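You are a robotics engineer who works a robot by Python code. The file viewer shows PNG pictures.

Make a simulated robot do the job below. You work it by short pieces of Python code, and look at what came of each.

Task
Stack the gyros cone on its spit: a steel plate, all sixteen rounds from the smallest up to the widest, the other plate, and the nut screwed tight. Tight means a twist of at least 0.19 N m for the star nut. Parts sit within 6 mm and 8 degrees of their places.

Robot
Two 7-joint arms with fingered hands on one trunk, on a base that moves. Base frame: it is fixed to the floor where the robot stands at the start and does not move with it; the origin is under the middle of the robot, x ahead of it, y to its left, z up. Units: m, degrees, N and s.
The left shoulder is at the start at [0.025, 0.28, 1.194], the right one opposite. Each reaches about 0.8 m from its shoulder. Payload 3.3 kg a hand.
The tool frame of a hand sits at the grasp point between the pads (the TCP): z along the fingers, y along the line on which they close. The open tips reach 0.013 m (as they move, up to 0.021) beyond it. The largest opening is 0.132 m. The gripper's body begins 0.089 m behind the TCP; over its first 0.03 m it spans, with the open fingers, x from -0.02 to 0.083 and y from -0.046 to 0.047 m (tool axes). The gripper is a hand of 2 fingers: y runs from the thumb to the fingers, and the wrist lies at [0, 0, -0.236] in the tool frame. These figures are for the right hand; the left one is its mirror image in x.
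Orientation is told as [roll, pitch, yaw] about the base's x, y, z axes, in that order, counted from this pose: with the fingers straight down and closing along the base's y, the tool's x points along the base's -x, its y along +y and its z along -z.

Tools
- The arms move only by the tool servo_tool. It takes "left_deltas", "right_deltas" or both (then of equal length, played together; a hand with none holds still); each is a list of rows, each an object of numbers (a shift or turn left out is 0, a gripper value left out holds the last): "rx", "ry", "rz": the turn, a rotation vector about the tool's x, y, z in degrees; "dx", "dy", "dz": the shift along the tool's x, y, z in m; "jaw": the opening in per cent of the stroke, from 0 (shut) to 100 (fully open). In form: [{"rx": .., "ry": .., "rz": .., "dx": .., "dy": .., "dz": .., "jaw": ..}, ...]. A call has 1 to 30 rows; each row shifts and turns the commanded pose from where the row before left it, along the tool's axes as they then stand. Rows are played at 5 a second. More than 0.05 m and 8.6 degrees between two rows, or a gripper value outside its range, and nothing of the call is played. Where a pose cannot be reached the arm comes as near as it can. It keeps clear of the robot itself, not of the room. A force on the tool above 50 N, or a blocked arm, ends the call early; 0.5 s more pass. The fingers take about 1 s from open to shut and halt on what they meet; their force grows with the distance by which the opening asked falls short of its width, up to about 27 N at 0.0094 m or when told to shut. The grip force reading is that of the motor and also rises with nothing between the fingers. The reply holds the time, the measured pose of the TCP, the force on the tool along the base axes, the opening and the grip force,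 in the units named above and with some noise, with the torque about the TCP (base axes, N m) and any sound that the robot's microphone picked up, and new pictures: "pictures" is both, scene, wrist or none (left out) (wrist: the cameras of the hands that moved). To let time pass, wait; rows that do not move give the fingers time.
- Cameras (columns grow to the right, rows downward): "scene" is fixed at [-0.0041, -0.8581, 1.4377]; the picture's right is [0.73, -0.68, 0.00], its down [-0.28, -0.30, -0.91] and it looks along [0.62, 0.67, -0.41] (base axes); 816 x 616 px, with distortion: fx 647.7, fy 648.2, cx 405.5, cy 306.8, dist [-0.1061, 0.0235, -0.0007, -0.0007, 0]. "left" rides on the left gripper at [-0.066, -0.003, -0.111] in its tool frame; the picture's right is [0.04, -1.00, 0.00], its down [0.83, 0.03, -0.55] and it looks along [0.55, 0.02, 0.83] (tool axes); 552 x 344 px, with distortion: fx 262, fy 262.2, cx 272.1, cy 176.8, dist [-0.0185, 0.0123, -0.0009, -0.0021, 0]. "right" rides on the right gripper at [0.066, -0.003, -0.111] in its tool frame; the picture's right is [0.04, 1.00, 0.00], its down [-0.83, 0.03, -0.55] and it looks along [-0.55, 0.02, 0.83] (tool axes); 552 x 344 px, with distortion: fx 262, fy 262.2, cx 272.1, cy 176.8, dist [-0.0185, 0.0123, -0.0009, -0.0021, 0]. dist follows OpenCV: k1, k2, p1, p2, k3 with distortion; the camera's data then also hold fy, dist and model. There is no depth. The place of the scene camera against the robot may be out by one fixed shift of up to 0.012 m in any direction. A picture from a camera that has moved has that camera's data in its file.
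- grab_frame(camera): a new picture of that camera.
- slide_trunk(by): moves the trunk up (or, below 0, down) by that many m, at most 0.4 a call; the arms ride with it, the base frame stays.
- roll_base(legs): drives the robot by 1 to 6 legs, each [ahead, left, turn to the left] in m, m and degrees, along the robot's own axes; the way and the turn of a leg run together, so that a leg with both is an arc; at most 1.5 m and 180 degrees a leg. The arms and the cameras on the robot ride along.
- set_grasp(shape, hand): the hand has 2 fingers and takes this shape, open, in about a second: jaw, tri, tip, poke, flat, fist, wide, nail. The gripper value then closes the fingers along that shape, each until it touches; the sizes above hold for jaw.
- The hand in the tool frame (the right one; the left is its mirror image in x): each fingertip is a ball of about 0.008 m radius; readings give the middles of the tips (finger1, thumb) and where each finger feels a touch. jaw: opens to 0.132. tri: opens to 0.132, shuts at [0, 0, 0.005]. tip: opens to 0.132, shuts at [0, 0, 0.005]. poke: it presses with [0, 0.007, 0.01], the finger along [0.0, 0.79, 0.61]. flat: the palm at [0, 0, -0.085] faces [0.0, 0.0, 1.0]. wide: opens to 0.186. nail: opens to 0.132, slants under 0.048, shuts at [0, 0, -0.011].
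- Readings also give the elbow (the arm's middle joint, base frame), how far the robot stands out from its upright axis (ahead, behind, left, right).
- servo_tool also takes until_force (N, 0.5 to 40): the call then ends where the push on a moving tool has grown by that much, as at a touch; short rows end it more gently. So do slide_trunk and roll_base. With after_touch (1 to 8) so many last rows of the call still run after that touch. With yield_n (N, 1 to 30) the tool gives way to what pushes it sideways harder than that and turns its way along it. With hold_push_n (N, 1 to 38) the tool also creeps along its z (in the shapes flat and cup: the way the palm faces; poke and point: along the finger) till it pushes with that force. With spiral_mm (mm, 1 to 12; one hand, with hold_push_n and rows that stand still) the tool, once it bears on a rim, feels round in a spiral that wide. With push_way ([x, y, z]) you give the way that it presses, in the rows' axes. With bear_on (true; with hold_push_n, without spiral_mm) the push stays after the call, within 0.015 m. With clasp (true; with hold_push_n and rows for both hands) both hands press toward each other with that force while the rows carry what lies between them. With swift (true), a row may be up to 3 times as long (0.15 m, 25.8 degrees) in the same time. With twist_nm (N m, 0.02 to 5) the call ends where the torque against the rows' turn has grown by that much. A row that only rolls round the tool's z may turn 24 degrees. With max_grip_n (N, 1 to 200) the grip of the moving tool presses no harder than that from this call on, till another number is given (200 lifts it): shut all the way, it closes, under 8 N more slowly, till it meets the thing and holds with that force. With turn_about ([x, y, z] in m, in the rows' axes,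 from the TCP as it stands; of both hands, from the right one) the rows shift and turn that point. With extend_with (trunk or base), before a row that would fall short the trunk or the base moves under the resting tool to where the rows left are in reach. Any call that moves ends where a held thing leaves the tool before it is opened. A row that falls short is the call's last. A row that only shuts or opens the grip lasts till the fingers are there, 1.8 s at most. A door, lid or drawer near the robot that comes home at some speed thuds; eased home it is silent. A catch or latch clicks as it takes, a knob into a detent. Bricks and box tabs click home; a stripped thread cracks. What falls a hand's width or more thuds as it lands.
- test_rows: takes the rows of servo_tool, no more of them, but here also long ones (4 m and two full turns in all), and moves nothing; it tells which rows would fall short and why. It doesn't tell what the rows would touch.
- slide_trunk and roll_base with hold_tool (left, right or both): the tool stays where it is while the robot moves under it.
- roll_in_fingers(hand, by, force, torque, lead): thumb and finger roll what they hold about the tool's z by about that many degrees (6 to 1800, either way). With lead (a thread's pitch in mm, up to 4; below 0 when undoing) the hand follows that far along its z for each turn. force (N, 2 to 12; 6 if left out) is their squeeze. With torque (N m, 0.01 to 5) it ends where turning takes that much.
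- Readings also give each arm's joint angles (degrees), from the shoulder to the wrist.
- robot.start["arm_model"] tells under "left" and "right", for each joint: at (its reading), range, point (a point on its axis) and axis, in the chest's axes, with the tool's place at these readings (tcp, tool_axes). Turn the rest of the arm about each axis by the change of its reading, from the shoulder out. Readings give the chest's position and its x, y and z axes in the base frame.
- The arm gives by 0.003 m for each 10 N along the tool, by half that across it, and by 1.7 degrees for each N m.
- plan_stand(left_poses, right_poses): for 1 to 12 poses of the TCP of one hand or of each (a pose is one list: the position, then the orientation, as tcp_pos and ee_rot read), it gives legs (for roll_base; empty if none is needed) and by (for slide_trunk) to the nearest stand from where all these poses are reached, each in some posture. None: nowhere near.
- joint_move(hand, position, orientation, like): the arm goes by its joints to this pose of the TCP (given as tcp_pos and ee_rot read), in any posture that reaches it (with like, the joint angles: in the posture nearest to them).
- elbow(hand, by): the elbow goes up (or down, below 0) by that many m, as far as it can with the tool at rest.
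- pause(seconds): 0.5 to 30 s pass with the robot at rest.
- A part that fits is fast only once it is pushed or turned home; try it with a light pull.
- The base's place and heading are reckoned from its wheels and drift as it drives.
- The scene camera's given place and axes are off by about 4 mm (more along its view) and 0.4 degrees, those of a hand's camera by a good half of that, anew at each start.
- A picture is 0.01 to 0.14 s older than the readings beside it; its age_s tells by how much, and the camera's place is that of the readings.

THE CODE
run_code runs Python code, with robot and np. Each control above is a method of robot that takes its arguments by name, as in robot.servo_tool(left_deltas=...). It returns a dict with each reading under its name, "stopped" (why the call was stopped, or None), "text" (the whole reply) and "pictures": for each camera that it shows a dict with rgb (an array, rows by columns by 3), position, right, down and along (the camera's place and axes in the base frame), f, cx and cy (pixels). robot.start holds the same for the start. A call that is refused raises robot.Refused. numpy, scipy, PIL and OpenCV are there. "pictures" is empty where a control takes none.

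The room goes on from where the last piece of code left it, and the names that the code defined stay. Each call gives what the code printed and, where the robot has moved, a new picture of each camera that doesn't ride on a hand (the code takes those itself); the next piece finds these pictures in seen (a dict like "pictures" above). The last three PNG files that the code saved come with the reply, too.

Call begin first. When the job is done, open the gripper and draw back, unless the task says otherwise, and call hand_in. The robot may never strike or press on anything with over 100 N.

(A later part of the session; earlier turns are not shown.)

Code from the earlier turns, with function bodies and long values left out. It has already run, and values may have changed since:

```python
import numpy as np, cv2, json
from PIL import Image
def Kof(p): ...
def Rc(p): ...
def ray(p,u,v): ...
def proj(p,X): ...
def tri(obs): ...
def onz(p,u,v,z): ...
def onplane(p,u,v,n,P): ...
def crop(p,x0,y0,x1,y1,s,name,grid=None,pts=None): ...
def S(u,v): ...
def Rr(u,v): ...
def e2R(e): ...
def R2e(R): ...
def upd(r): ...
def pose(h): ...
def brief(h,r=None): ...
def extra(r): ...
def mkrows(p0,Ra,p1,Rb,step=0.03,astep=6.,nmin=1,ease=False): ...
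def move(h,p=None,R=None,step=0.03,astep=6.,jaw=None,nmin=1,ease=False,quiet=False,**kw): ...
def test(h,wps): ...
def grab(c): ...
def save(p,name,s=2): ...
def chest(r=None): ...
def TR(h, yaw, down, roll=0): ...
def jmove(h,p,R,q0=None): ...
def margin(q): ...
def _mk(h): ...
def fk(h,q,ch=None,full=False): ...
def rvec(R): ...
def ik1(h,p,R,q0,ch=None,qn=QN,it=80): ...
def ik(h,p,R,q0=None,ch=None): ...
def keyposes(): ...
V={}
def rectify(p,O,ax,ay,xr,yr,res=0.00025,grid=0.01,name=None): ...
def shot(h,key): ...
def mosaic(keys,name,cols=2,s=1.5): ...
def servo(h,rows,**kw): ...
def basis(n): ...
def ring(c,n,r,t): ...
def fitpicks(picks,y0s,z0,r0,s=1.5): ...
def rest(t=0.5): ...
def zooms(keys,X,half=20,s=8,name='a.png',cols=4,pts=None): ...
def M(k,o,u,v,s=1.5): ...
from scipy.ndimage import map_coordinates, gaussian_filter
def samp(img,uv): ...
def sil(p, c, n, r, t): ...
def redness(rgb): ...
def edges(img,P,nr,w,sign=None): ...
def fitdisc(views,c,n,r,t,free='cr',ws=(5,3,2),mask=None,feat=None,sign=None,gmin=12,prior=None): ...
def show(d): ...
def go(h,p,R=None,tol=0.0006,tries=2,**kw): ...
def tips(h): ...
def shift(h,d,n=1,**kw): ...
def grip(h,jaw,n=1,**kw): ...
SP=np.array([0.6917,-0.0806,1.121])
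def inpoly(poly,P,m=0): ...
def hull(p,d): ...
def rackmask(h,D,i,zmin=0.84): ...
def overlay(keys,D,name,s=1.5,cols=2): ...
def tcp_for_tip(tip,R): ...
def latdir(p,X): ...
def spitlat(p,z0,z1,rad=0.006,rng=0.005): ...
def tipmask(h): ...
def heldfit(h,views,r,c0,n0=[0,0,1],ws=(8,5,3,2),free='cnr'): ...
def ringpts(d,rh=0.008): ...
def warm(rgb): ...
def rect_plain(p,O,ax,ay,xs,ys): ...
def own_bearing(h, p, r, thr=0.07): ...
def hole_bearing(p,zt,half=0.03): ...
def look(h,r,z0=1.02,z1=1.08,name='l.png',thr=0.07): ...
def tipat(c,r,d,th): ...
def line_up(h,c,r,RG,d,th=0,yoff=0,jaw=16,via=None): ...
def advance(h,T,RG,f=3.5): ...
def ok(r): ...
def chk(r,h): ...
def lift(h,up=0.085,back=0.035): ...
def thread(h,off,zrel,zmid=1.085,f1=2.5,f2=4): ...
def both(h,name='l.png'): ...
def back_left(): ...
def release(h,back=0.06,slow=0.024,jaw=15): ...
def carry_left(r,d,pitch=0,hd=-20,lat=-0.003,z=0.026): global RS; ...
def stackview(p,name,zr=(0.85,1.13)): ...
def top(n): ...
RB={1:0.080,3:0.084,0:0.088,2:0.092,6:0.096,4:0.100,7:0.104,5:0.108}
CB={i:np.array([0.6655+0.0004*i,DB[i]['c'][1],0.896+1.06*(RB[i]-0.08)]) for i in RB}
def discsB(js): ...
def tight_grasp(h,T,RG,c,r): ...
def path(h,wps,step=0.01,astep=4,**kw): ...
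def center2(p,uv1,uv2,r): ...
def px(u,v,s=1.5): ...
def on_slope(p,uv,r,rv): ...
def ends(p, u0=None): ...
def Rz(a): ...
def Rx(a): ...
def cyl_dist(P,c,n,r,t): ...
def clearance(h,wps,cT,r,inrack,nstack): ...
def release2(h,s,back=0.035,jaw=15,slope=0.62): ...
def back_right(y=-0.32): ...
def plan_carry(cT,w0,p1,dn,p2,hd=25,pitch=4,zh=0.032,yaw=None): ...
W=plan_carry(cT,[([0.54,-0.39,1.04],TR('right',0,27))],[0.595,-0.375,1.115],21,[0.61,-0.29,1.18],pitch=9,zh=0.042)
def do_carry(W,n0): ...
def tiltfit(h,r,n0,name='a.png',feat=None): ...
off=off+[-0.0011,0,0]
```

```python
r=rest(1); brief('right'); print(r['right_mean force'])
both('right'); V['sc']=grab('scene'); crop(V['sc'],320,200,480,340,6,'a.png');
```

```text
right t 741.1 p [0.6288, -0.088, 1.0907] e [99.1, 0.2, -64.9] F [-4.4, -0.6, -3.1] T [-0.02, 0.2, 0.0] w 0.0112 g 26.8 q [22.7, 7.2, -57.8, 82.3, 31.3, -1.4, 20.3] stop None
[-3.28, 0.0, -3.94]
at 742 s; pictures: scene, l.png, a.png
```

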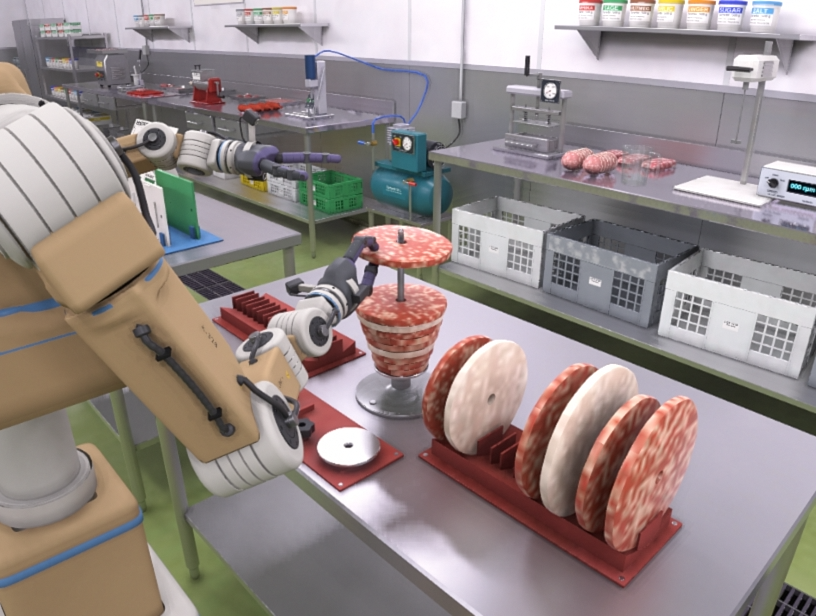

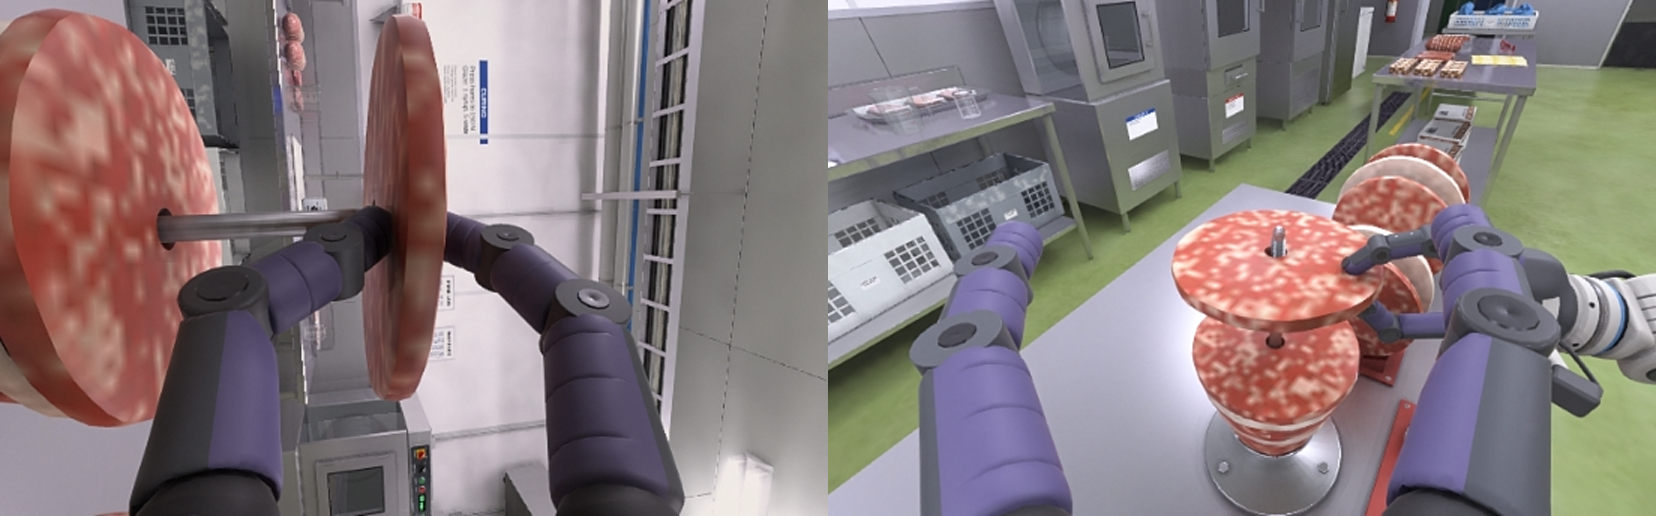

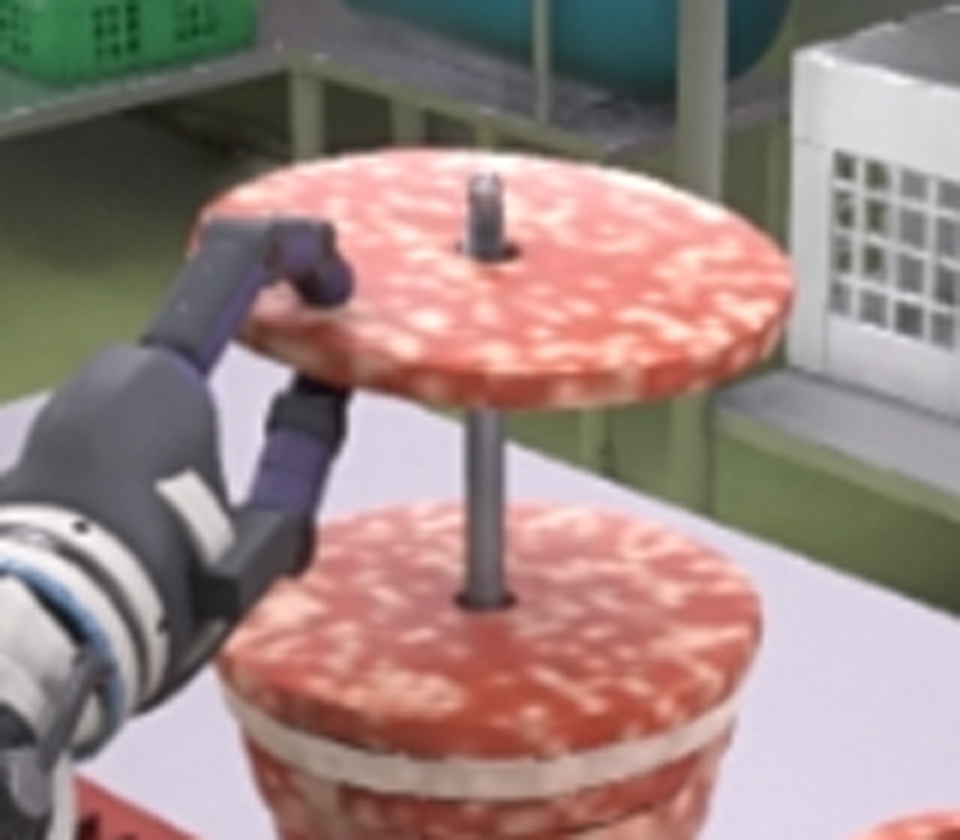

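```python
shift('right',[-0.0028,0,0],2); r=rest(0.8); brief('right'); print(r['right_mean force'])
p,R=pose('right')
r=move('right',[p[0],p[1],top(9)+0.050],R,step=0.004,until_force=3.5)
if ok(r):
    both('right','a.png'); release2('right',0.020); both('right')
```

```text
right t 743.1 p [0.6278, -0.0882, 1.0924] e [99.1, 0.2, -65.0] F [0.5, -0.4, -3.2] T [-0.01, 0.18, 0.01] w 0.0119 g 26.9 q [22.3, 7.4, -57.9, 82.8, 31.5, -1.5, 20.0] stop None
[-0.13, 0.21, -3.25]
right t 746.3 p [0.6263, -0.0861, 1.0377] e [99.1, 0.2, -65.0] F [-0.2, 0.8, -2.5] T [-0.02, 0.2, -0.05] w 0.0113 g 27.4 q [20.8, 3.4, -57.1, 69.0, 32.0, 10.0, 23.0] stop None
   | right_touch: [[0.0, 0.0077, 0.0025], [0.0, -0.0068, 0.0053]]
   | right joints allow a turn about the tool's z of: [110.0, -250.0]
  rel [None, [-0.0013, -0.0121, 0.0065]] [-2.2, 1.6, -0.6]
right t 751.4 p [0.5951, -0.1019, 1.0276] e [99.1, 0.2, -65.0] F [-0.2, -0.9, -1.4] T [0.01, 0.06, -0.01] w 0.0209 g 0.0 q [15.8, 7.4, -58.2, 75.6, 33.7, 10.1, 21.3] stop None
   | right_touch: [-, [-0.0021, -0.0173, 0.0134]]
   | right joints allow a turn about the tool's z of: [150.0, -240.0]
   | right joints allow a turn about the tool's z of: [180.0, -220.0]
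at 753 s; pictures: scene, a.png, l.png
```

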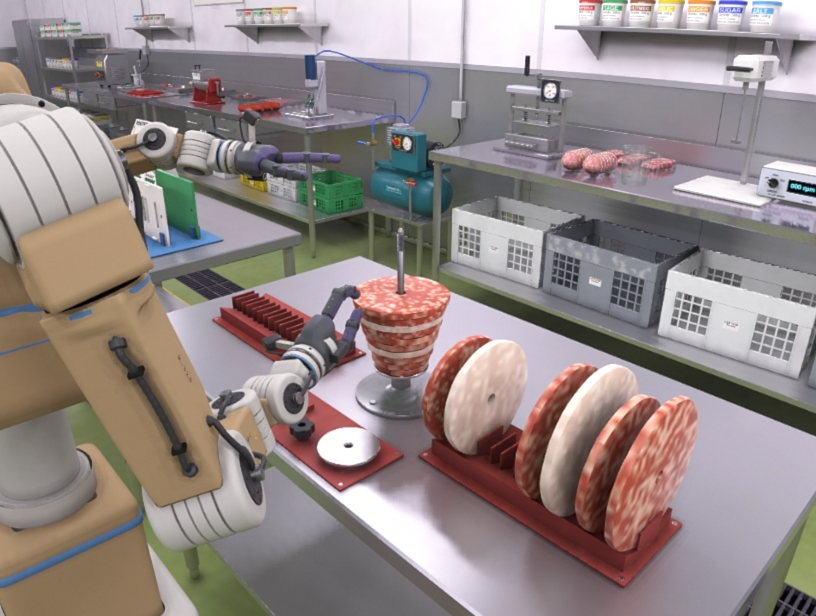

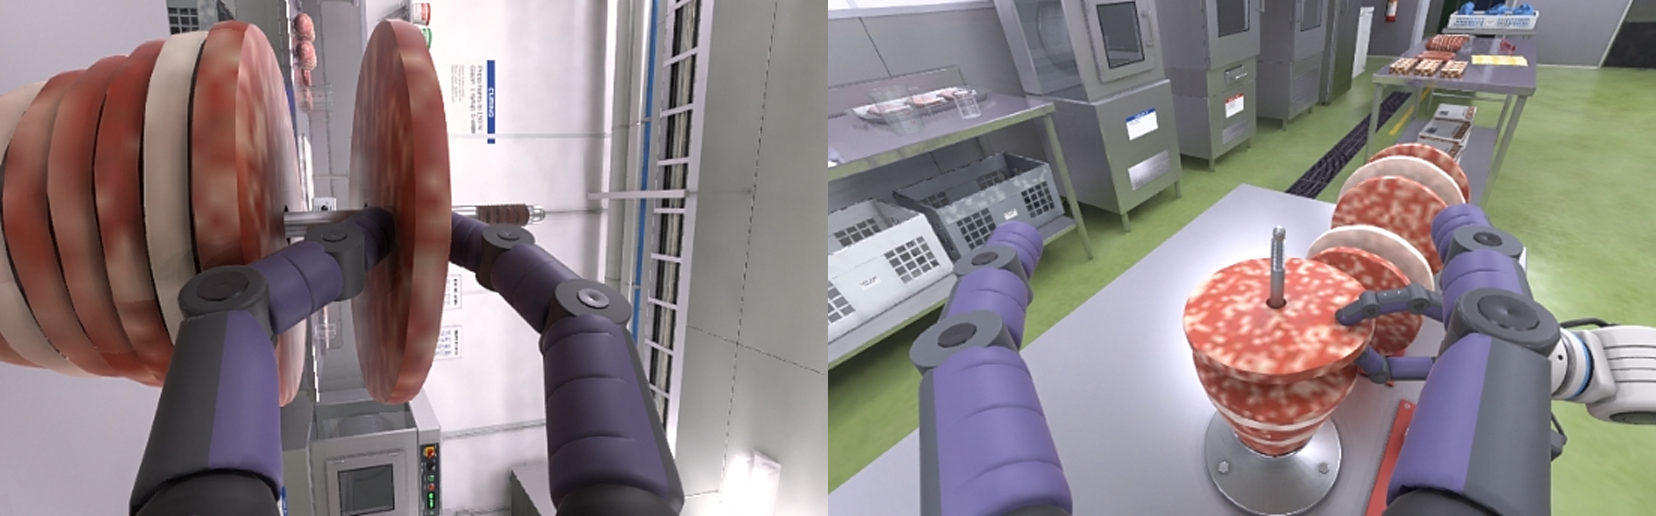

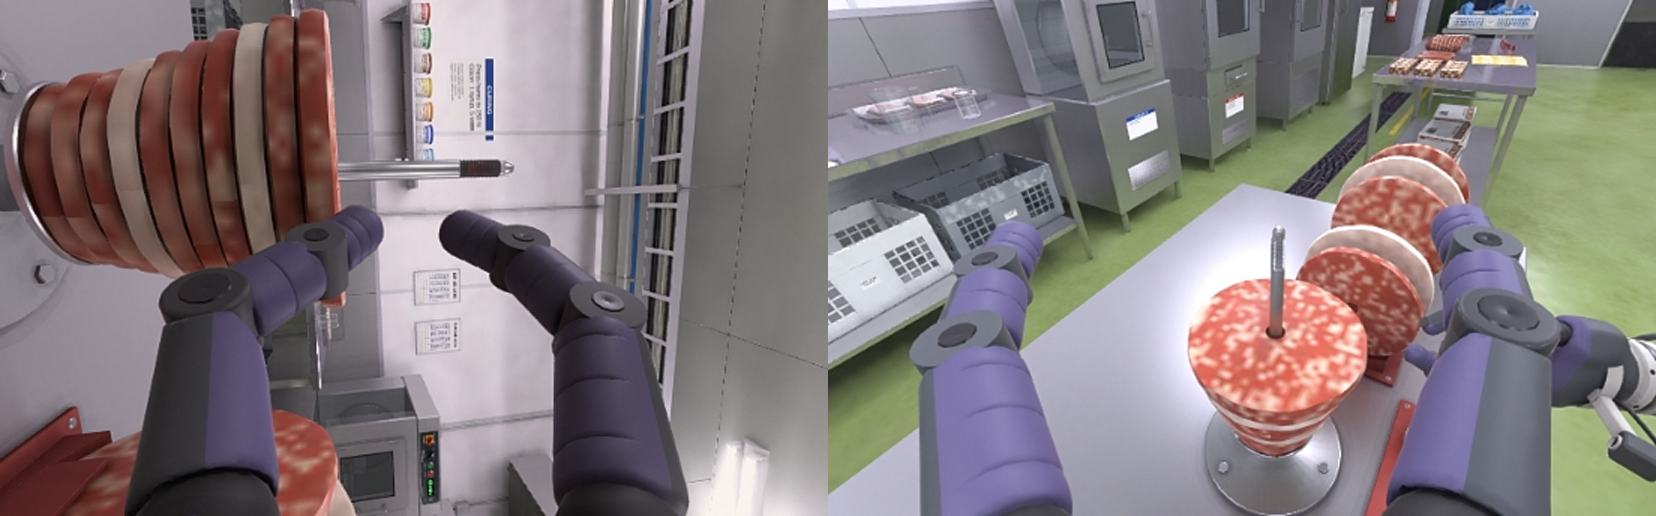

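```python
back_right(-0.30)
i=0; RG=TR('right',-14,22); T=line_up('right',CB[i],RB[i],RG,0.036,38,0.0,jaw=16)
overlay(['G'],discsB((0,2)),'a.png',2)
```

```text
right t 762.1 p [0.5733, -0.2671, 0.9573] e [-0.5, 68.1, 165.5] F [-0.1, 0.6, 0.2] T [0.03, 0.02, 0.03] w 0.0217 g 0.0 q [1.4, -5.5, -36.7, 93.1, 54.0, -23.3, 81.6] stop None
at 763 s; pictures: scene, a.png
```

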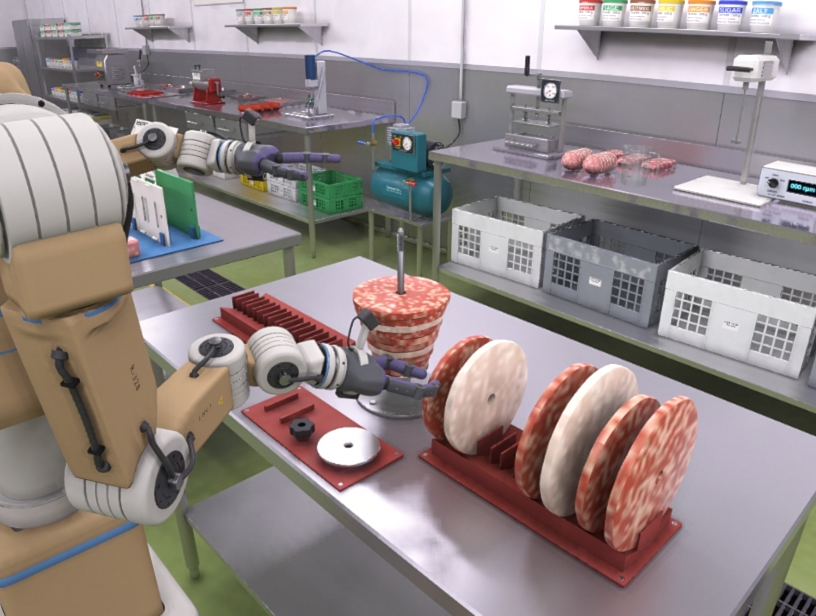

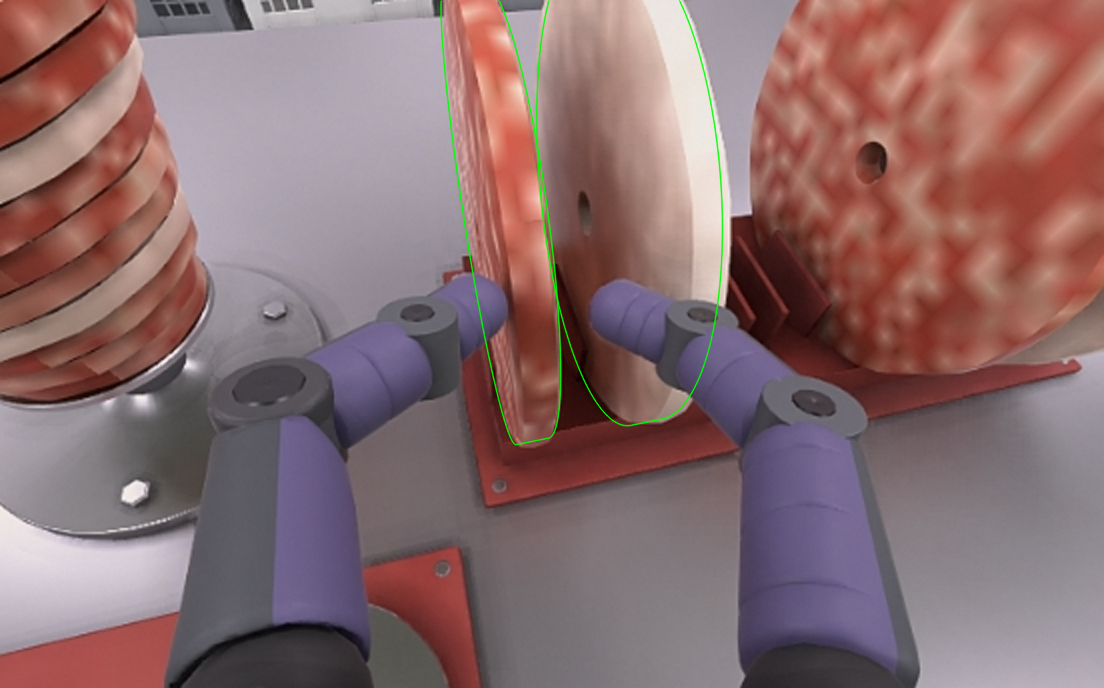

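```python
r=advance('right',T,RG,f=4)
grip('right',0,4,max_grip_n=27); t=tips('right').mean(0); dep=RB[0]-np.linalg.norm((t-CB[0])[[0,2]]); print('depth',dep)
assert dep>0.022
y=-0.2683; p,R=pose('right')
Ra=TR('right',-10,24);Rb=TR('right',0,28)
r=path('right',[([p[0]-0.010,y+0.001,p[2]+0.016],Ra),([p[0]-0.02,y,p[2]+0.032],Rb),([0.59,y,1.03],Rb)],step=0.005,astep=2.5,until_force=10); chk(r,'right')
r=rest(0.7); brief('right'); print(r['right_mean force']); shot('right','G2'); save(V['G2'],'l.png',1.5)
```

```text
right t 766.5 p [0.6218, -0.267, 0.9409] e [-0.8, 67.7, 165.1] F [0.7, 0.1, 0.0] T [0.01, -0.02, -0.03] w 0.0217 g 0.2 q [9.2, -7.6, -32.0, 79.3, 47.4, -21.6, 88.5] stop None
   None left to go [-0.0013 -0.0003 -0.0027]
right t 768.1 p [0.6208, -0.267, 0.939] e [-0.7, 67.6, 165.3] F [1.6, 0.7, 0.6] T [-0.02, -0.01, 0.08] w 0.0117 g 26.8 q [9.2, -7.6, -31.9, 79.2, 47.3, -21.6, 88.6] stop None
   | left_mean force: [-0.09, -0.11, -0.11]
   | right_mean force: [0.69, 0.33, -0.04]
   | right_touch: [[0.0, 0.007, 0.0035], [-0.0002, -0.0076, 0.0045]]
   | right joints allow a turn about the tool's z of: [0.0, -360.0]
depth 0.034558163266205866
right t 773.4 p [0.5903, -0.268, 1.0303] e [0.3, 61.8, -179.7] F [-0.2, 0.8, -3.1] T [0.0, 0.1, -0.03] w 0.0121 g 27.5 q [6.7, 3.4, -32.8, 113.6, 44.5, -53.3, 74.2] stop None
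[-0.12, 0.04, -3.61]
at 773 s; pictures: scene, l.png
```

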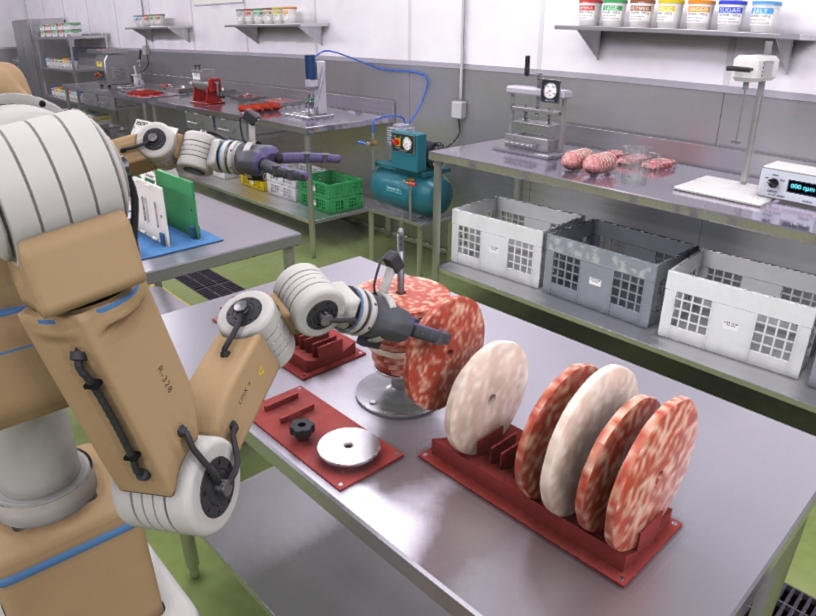

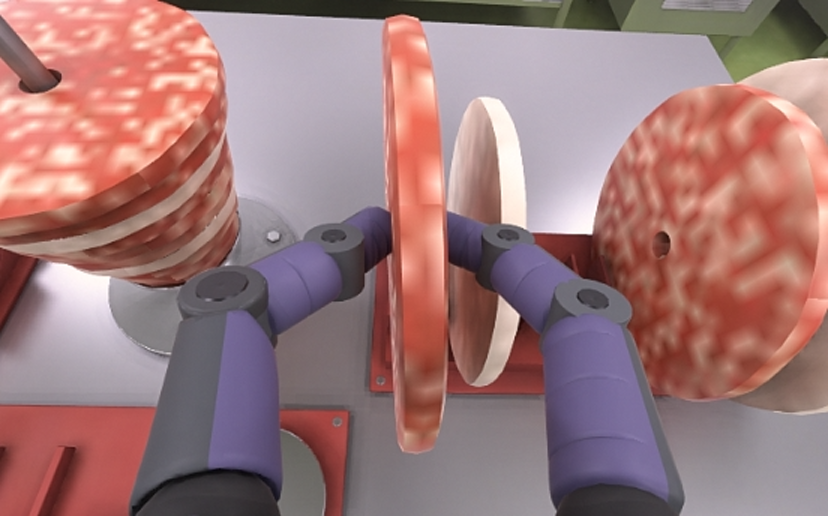

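```python
def ctool(uv1,uv2,r):
    c=center2(V['G2'],px(*uv1),px(*uv2),r); p,R=pose('right'); cT=R.T@(c-p); cT[1]=0; print(c,cT,np.linalg.norm(cT-[0,0,.0045])); return cT
cT=ctool((403,15),(417,453),0.090)
W=plan_carry(cT,[],[0.60,-0.272,1.145],22,[0.61,-0.27,1.19],pitch=9,zh=0.04); clearance('right',W,cT,0.09,[2,4,5,6,7],10)
test('right',W);
```

```text
[ 0.6194 -0.2711  0.9834] [-0.0276  0.      0.0478] 0.05137093840566691
[ 0.6   -0.272  1.145] [ 16. -14. -26. 124.  65. -59.  35.] 0.0 0.0 round: B2 0.031 arm: B2 0.131 tors 0.030
[ 0.602 -0.272  1.162] [ 17. -16. -25. 124.  68. -57.   7.] 0.0 0.0 round: B2 0.026 arm: B2 0.187 tors 0.028
[ 0.605 -0.271  1.179] [ 16.  -9. -29. 125.  60. -56.  -3.] 0.0 0.0 round: B2 0.049 arm: B2 0.196 tors 0.021
[ 0.607 -0.27   1.19 ] [ 16.   9. -35. 126.  45. -53.   5.] 0.0 0.0 round: B2 0.101 arm: B2 0.197 tors 0.011
[ 0.61 -0.27  1.19] [ 16.  27. -40. 124.  31. -39.  13.] 0.0 0.0 round: spit 0.130 arm: B2 0.180 tors 0.000
[ 0.617 -0.121  1.173] [ 23.  14. -52. 104.  27. -17.  16.] 0.0 0.0 round: spit 0.057 arm: stack 0.130 tors 0.004
[ 0.637 -0.076  1.161] [ 26.   6. -54.  92.  28. -14.  16.] 0.0 0.0 round: spit 0.042 arm: stack 0.100 tors 0.004
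every row is in reach
right fingertips at the last pose, as now bent (base frame): [[0.638, -0.075, 1.172], [0.642, -0.074, 1.15]]
at 773 s; pictures: scene
```

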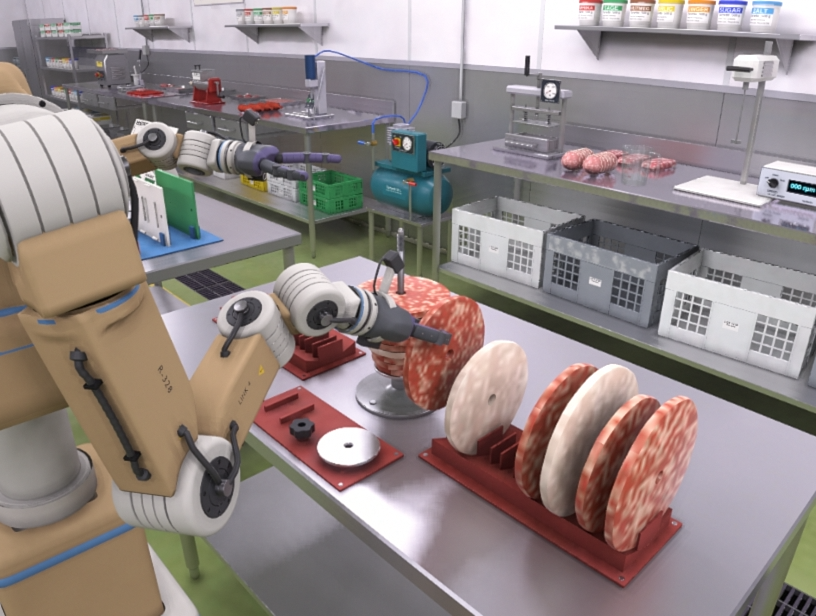

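```python
do_carry(W,1)
off=look('right',0.090,1.03,1.07)
d=tiltfit('right',0.089,[0.1,-0.08,1])
```

```text
right t 776.2 p [0.6004, -0.272, 1.1449] e [0.2, 68.2, 180.0] F [-0.1, 0.9, -4.3] T [0.0, 0.1, 0.02] w 0.012 g 26.8 q [19.2, -5.9, -33.3, 123.8, 74.0, -60.3, 37.7] stop None
right t 780.7 p [0.6096, -0.271, 1.1902] e [89.8, 0.1, -79.8] F [1.2, -0.6, -3.9] T [0.06, 0.19, 0.02] w 0.0116 g 26.6 q [16.4, 27.5, -40.8, 124.7, 31.9, -40.1, 12.6] stop None
right t 785.8 p [0.6388, -0.0748, 1.1612] e [99.1, -0.1, -65.0] F [0.4, -0.5, -3.5] T [0.02, 0.21, -0.02] w 0.0112 g 26.9 q [25.1, 5.1, -52.8, 92.4, 26.7, -13.1, 14.0] stop None
   | right_touch: [[-0.0004, 0.0074, 0.0042], [0.0001, -0.0063, 0.0042]]
   | right joints allow a turn about the tool's z of: [90.0, -240.0]
own: spit -0.2 round -2.3 [ 5.9 -2.3] [False, True] r 93.5 | obs: spit -0.4 hole 0.4 z 1.1616 sc 0.66 | off mm [ 2.  -2.3]
c [ 0.697  -0.0822  1.159 ] n [ 0.1252 -0.0127  0.992 ] r 0.0890 t 0.0125 med 0.47 N 65
tilt deg x,y [ 7.2 -0.7]
at 786 s; pictures: scene, l.png, a.png
```

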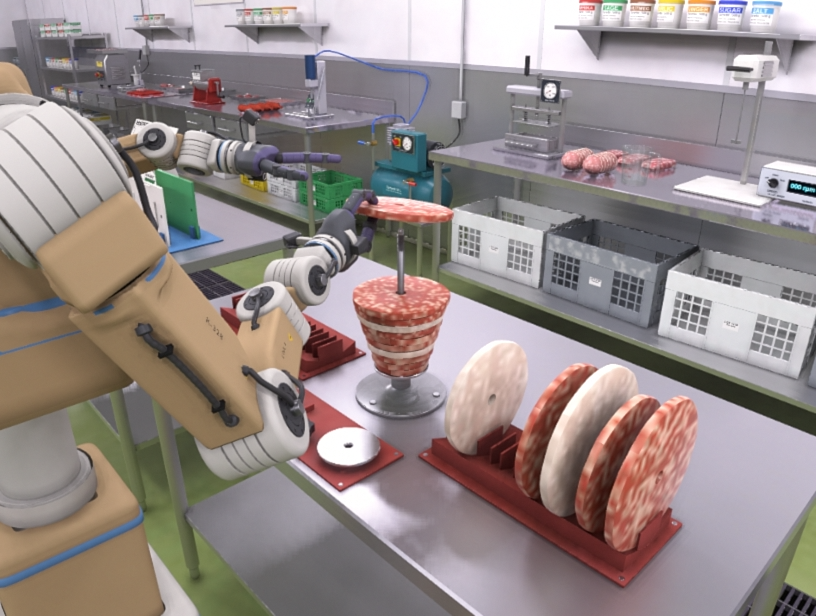

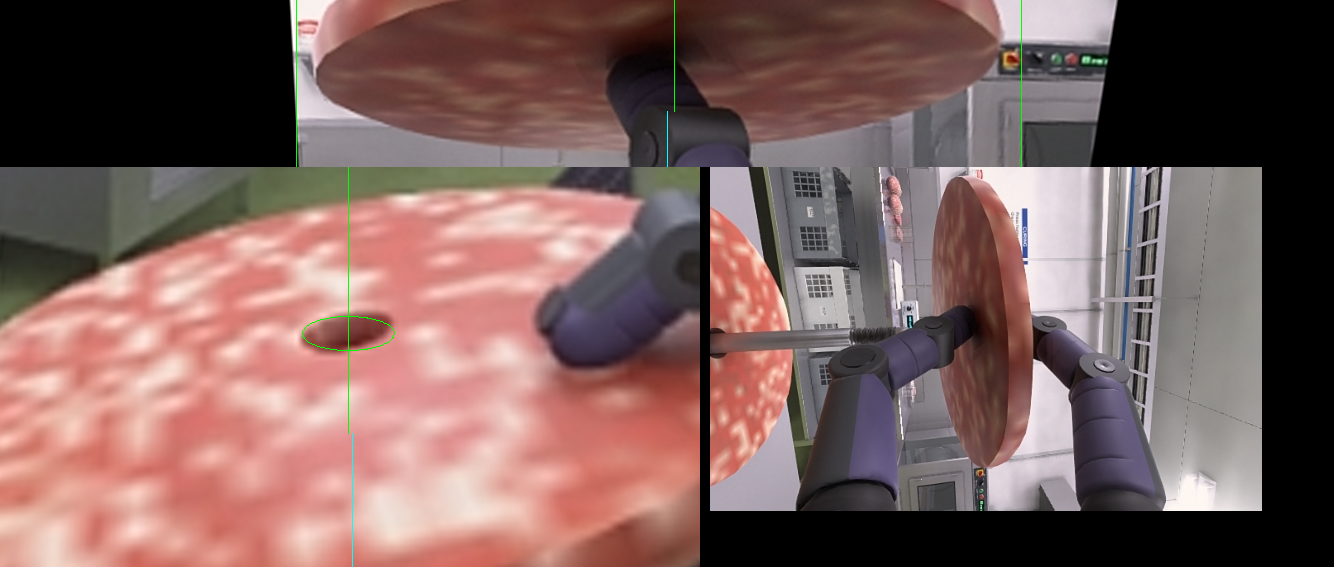

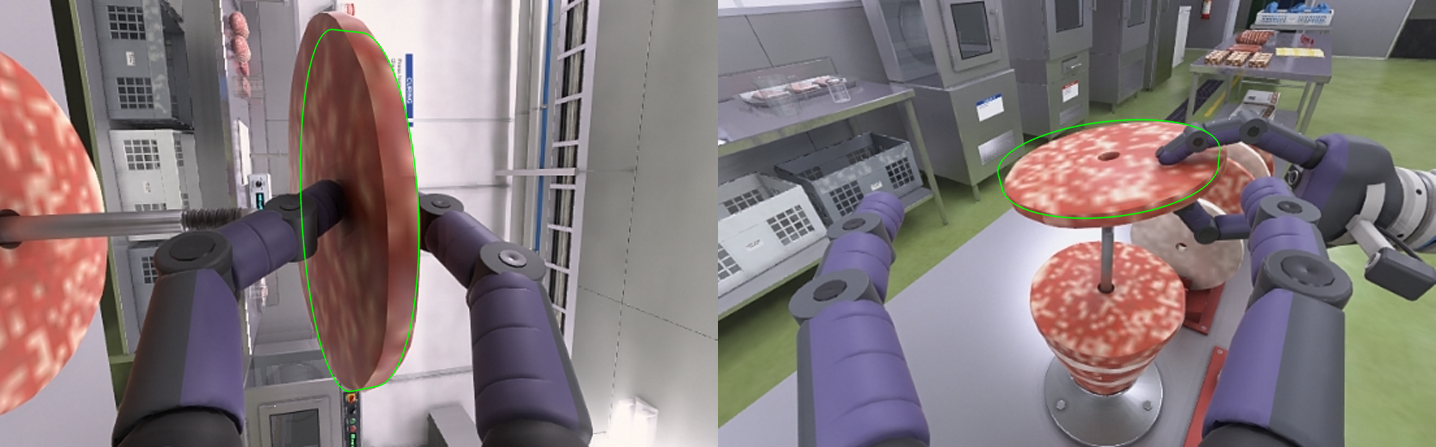

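```python
def posefit(h,r,name='a.png',cg=None):
    p,R=pose(h); t=p+R[:,2]*0.0045
    views=[V['H1'],V['H2']]; imgs=[gaussian_filter(np.clip(warm(v['rgb']),-0.02,0.12),1.0)[...,None]*100 for v in views]
    tm=tipmask(h)
    def mk(x):
        n=np.array([x[2],x[3],1.]); n/=np.linalg.norm(n); c=SP*[1,1,0]+[x[0],x[1],0]; c[2]=t[2]-((c-t)[:2]@n[:2])/n[2]+x[4]; return c,n
    def score(x,w):
        c,n=mk(x); s=0
        for v,im in zip(views,imgs):
            uv,sel,nr=sil(v,c,n,r,0.0125); P=uv[sel]; s+=np.mean(samp(im,P-w*nr)-samp(im,P+w*nr))
        return s
    best=max(([ox,oy,a,b,0] for ox in (0,) for oy in (-0.008,-0.004,0,0.004,0.008) for a in np.arange(-0.1,0.36,0.05) for b in np.arange(-0.2,0.21,0.05)),key=lambda x:score(x,2.5))
    from scipy.optimize import minimize
    sc=np.array([.004,.004,.04,.04,.002])
    for w in (3,1.5):
        o=minimize(lambda y:-score(y*sc,w),np.array(best)/sc,method='Nelder-Mead',options=dict(initial_simplex=np.array(best)/sc+np.vstack([np.zeros(5),np.eye(5)*0.6]),xatol=.02,fatol=.002)); best=o.x*sc
    c,n=mk(best); d=dict(c=c,n=n,r=r,t=0.0125)
    print('fit off mm',((c-SP)[:2]*1e3).round(1),'z %.4f'%c[2],'tilt',np.degrees(np.arcsin(n[:2])).round(1))
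    overlay(['H1','H2'],[d],name,1.3); return d
d=posefit('right',0.089)
```

```text
fit off mm [0.4 1.2] z 1.1548 tilt [9.8 1.4]
at 786 s; pictures: a.png
```

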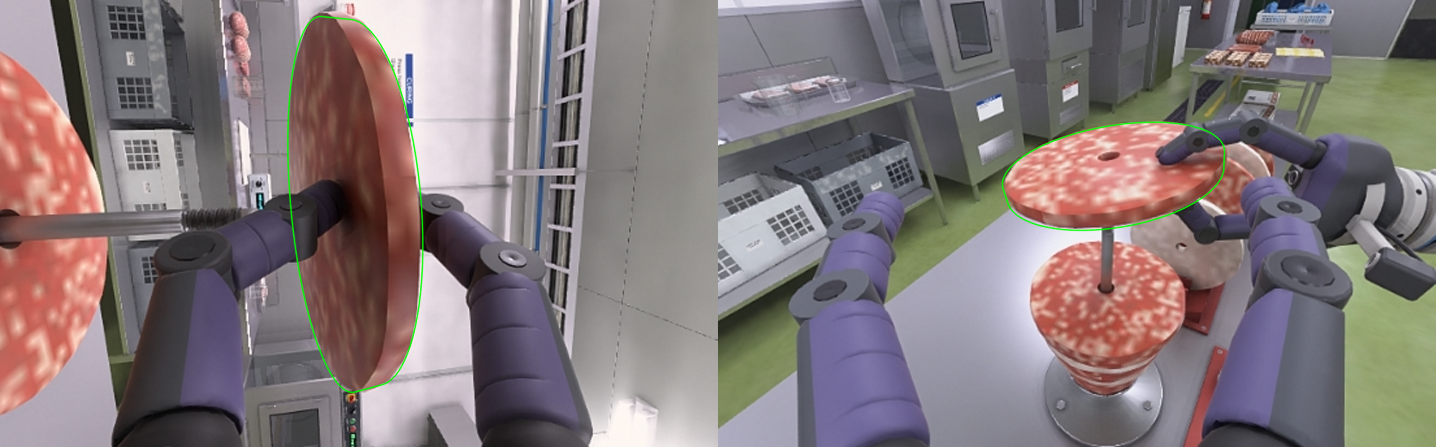

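```python
off=np.array([0.0010,0.0016,0])
if thread('right',off,top(10)+0.067,f1=3):
    both('right','a.png'); release2('right',0.037,slope=0.7); both('right')
```

```text
right t 791.2 p [0.6367, -0.0757, 1.0856] e [99.1, -0.1, -64.9] F [0.5, -0.7, -2.9] T [0.0, 0.19, -0.02] w 0.0117 g 27.2 q [22.2, 3.3, -54.3, 77.6, 28.4, 1.8, 18.1] stop None
right t 792.3 p [0.6372, -0.0769, 1.0706] e [99.1, -0.1, -64.9] F [1.2, -0.3, -3.8] T [0.07, 0.19, 0.02] w 0.0116 g 27.3 q [21.9, 2.5, -54.1, 73.9, 28.4, 4.9, 19.0] stop None
  rel [None, [-0.0024, -0.0106, 0.0073]] [-1.0, 0.9, -1.5]
right t 798.5 p [0.5902, -0.099, 1.0457] e [99.4, -0.3, -65.0] F [-0.5, -0.7, -1.3] T [-0.01, 0.01, -0.01] w 0.019 g 0.1 q [13.9, 7.6, -55.6, 81.2, 31.1, 7.8, 17.0] stop None
   | right_touch: [-, [-0.005, -0.017, 0.013]]
   | right joints allow a turn about the tool's z of: [150.0, -230.0]
   | right joints allow a turn about the tool's z of: [180.0, -210.0]
at 800 s; pictures: scene, a.png, l.png
```

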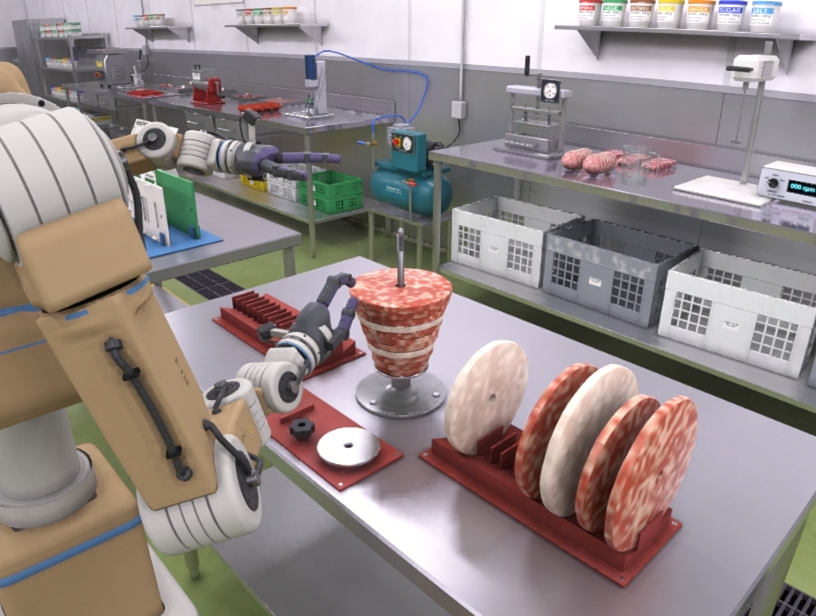

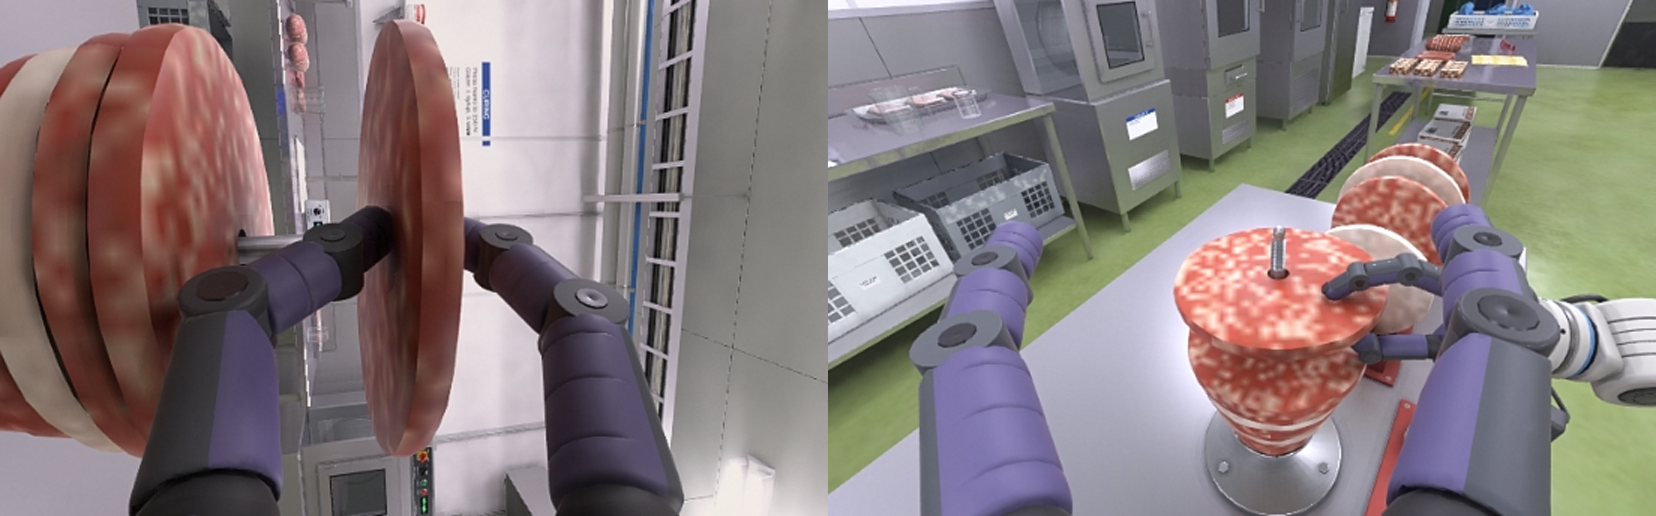

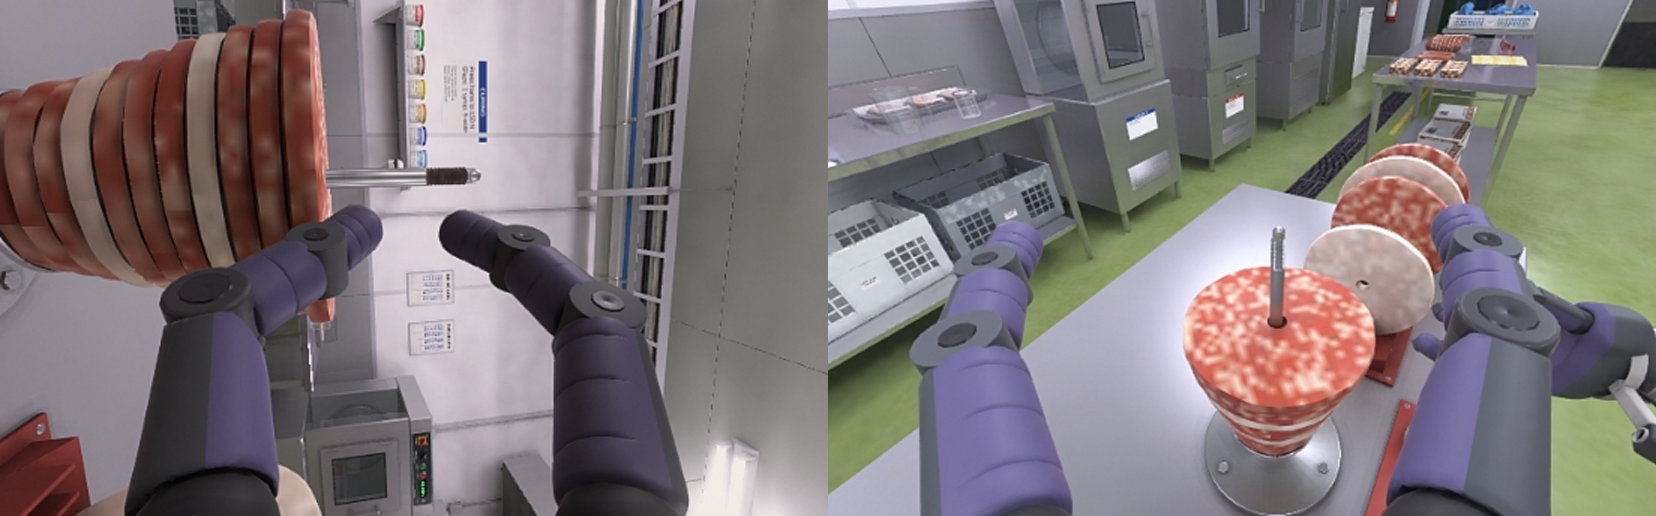

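```python
back_right(-0.32)
i=2; RG=TR('right',0,25); T=line_up('right',CB[i],RB[i],RG,0.056,35,0.0,jaw=24)
overlay(['G'],discsB((2,4)),'a.png',1.5)
r=advance('right',T,RG,f=4)
grip('right',0,4,max_grip_n=27); t=tips('right').mean(0); dep=RB[2]-np.linalg.norm((t-CB[2])[[0,2]]); print('depth',dep)
assert dep>0.04
p,R=pose('right'); cT=R.T@(CB[2]-p); cT[1]=0; print(cT)
chk(shift('right',[-0.004,0,0.02],4,until_force=10),'right'); chk(shift('right',[-0.02,0,0.06],6),'right')
r=rest(0.7); brief('right'); print(r['right_mean force']); shot('right','G2'); save(V['G2'],'l.png',1.5)
W=plan_carry(cT,[],[0.61,-0.315,1.08],22,[0.61,-0.28,1.18],pitch=3,zh=0.036); clearance('right',W,cT,0.094,[4,5,6,7],11)
test('right',W);
```

```text
right t 808.5 p [0.57, -0.3164, 0.9602] e [0.4, 64.7, -179.8] F [-0.4, 0.6, -0.9] T [-0.01, -0.02, 0.02] w 0.0319 g 0.1 q [-2.1, 16.5, -31.1, 107.6, 29.1, -37.6, 98.6] stop None
right t 814.1 p [0.6326, -0.3119, 0.9318] e [-0.5, 65.0, 179.4] F [-0.3, 0.0, 0.5] T [0.0, -0.03, -0.01] w 0.0319 g 0.0 q [8.6, 12.9, -29.9, 88.4, 21.4, -30.8, 106.3] stop None
   None left to go [ 0.0001 -0.0033 -0.0005]
right t 816.1 p [0.6337, -0.312, 0.9331] e [-0.5, 65.0, 179.5] F [2.1, -0.2, -0.4] T [-0.02, 0.01, -0.02] w 0.0112 g 26.9 q [8.7, 12.9, -29.9, 88.2, 21.4, -30.7, 106.3] stop None
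   | left_mean force: [-0.03, -0.1, 0.21]
   | right_mean force: [0.34, -0.09, 0.28]
   | right_touch: [[0.0009, 0.0088, 0.0047], [0.0003, -0.0035, 0.0045]]
   | right joints allow a turn about the tool's z of: [90.0, -360.0]
depth 0.05452380646154095
[-0.0083  0.      0.0398]
right t 819.7 p [0.6091, -0.3103, 1.0116] e [-0.7, 65.4, 179.8] F [-0.5, 0.2, -3.0] T [-0.02, 0.09, 0.03] w 0.0112 g 27.0 q [6.2, 15.8, -29.5, 109.4, 26.1, -47.0, 98.8] stop None
[0.06, -0.02, -3.47]
[ 0.61  -0.315  1.08 ] [  9.  14. -28. 118.  30. -56.  90.] 0.0 0.0 round: B4 0.124 arm: B4 0.130 tors 0.030
[ 0.61  -0.306  1.118] [ 12.   7. -28. 121.  42. -59.  49.] 0.0 0.0 round: B4 0.092 arm: B4 0.162 tors 0.027
[ 0.61  -0.298  1.155] [ 14.   4. -28. 124.  45. -57.  21.] 0.0 0.0 round: B4 0.086 arm: B4 0.189 tors 0.021
[ 0.61  -0.289  1.18 ] [ 14.  14. -32. 126.  36. -52.  15.] 0.0 0.0 round: B4 0.103 arm: stack 0.206 tors 0.011
[ 0.61 -0.28  1.18] [ 13.  26. -35. 123.  26. -37.  14.] 0.0 0.0 round: spit 0.117 arm: B4 0.200 tors 0.000
[ 0.632 -0.135  1.17 ] [ 25.  16. -48. 106.  19. -26.  20.] 0.0 0.0 round: spit 0.047 arm: stack 0.121 tors 0.000
[ 0.652 -0.09   1.157] [ 28.   8. -50.  94.  21. -22.  18.] 0.0 0.0 round: spit 0.038 arm: stack 0.090 tors 0.000
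every row is in reach
right fingertips at the last pose, as now bent (base frame): [[0.656, -0.09, 1.171], [0.657, -0.09, 1.148]]
at 820 s; pictures: scene, a.png, l.png
```

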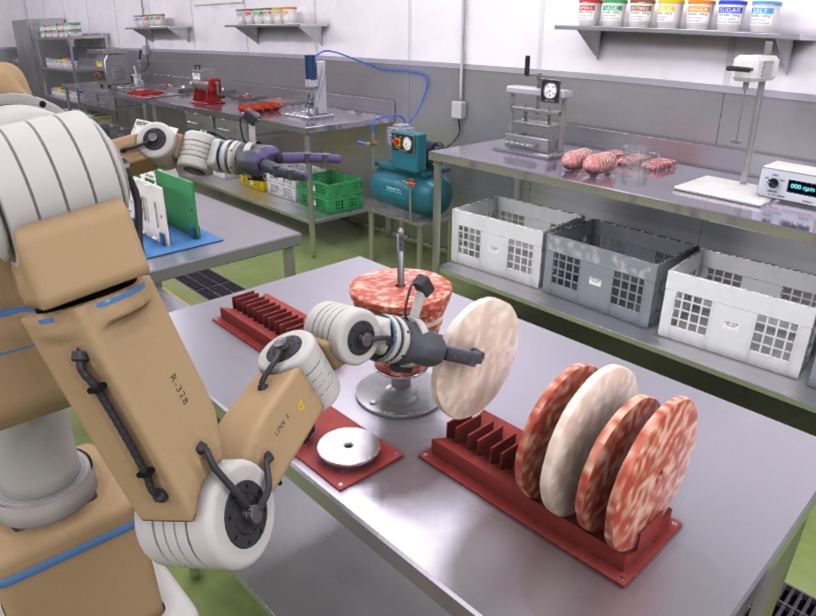

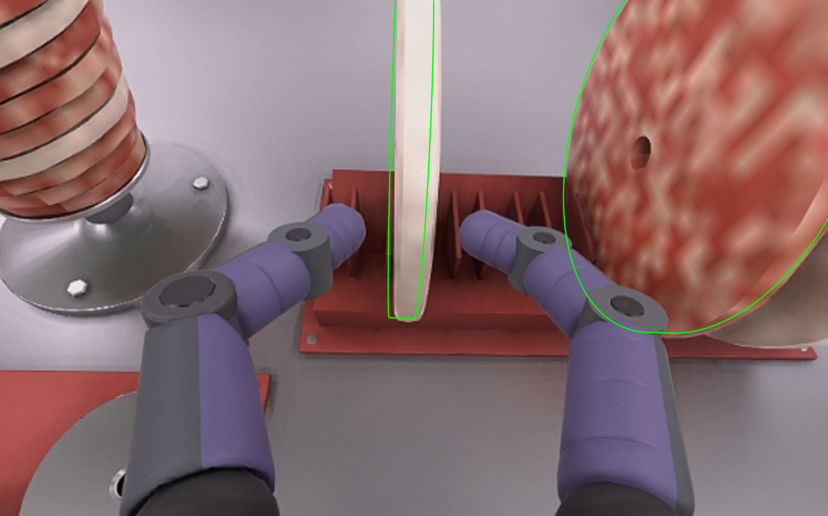

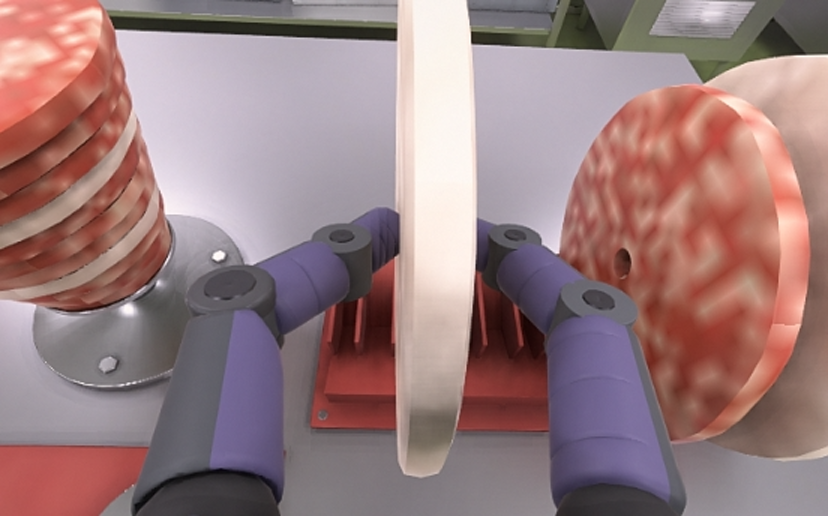

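```python
do_carry(W,1)
def look2(r,z0=1.04,z1=1.075):
    rest(0.6); p1=shot('right','H1'); p2=shot('left','H2'); d=posefit('right',r)
    s1=spitlat(p1,z0,z1,rng=0.005); s2=spitlat(p2,z0,z1,rng=0.005)
    c2,zh,sc,im2,xs2=hole_bearing(p2,d['c'][2]+0.0068); Image.fromarray(im2).save('b.png')
    l1=latdir(p1,SP); l2=latdir(p2,SP); c1=(d['c']-SP)@l1
    off=np.linalg.solve(np.array([l1[:2],l2[:2]]),[c1+0.0005,c2+0.0004])
    print('spit lat %.1f %.1f'%(s1*1e3,s2*1e3),'top hole lat %.1f dz %.1f sc %.2f'%(c2*1e3,(zh-d['c'][2]-0.0068)*1e3,sc),'top-hole off',(off*1e3).round(1))
    return np.r_[off,0],d
off,d=look2(0.093)
```

```text
right t 821.0 p [0.6107, -0.3165, 1.08] e [0.8, 67.8, -179.6] F [-0.3, 0.1, -4.3] T [-0.01, 0.07, 0.01] w 0.0112 g 27.3 q [10.3, 15.5, -29.9, 118.8, 33.9, -56.8, 89.6] stop None
right t 825.6 p [0.6101, -0.2822, 1.1798] e [90.1, -0.1, -79.9] F [0.8, -0.1, -3.0] T [0.02, 0.14, 0.01] w 0.0112 g 27.1 q [25.5, 37.9, -57.1, 123.0, 43.7, -39.0, 20.1] stop None
right t 830.7 p [0.6514, -0.0919, 1.159] e [93.1, 0.3, -64.7] F [0.1, 0.4, -4.4] T [-0.02, 0.09, 0.03] w 0.0108 g 27.0 q [36.6, 14.2, -65.2, 94.9, 31.4, -26.0, 27.6] stop None
   | right_touch: [[-0.0001, 0.0086, 0.0042], [0.0, -0.0054, 0.0042]]
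   | right joints allow a turn about the tool's z of: [150.0, -250.0]
fit off mm [ 1.  12.2] z 1.1569 tilt [2.3 0.2]
spit lat 0.6 -0.5 top hole lat -6.4 dz 2.6 sc 0.28 top-hole off [-13.   12.9]
at 831 s; pictures: scene, a.png, b.png
```

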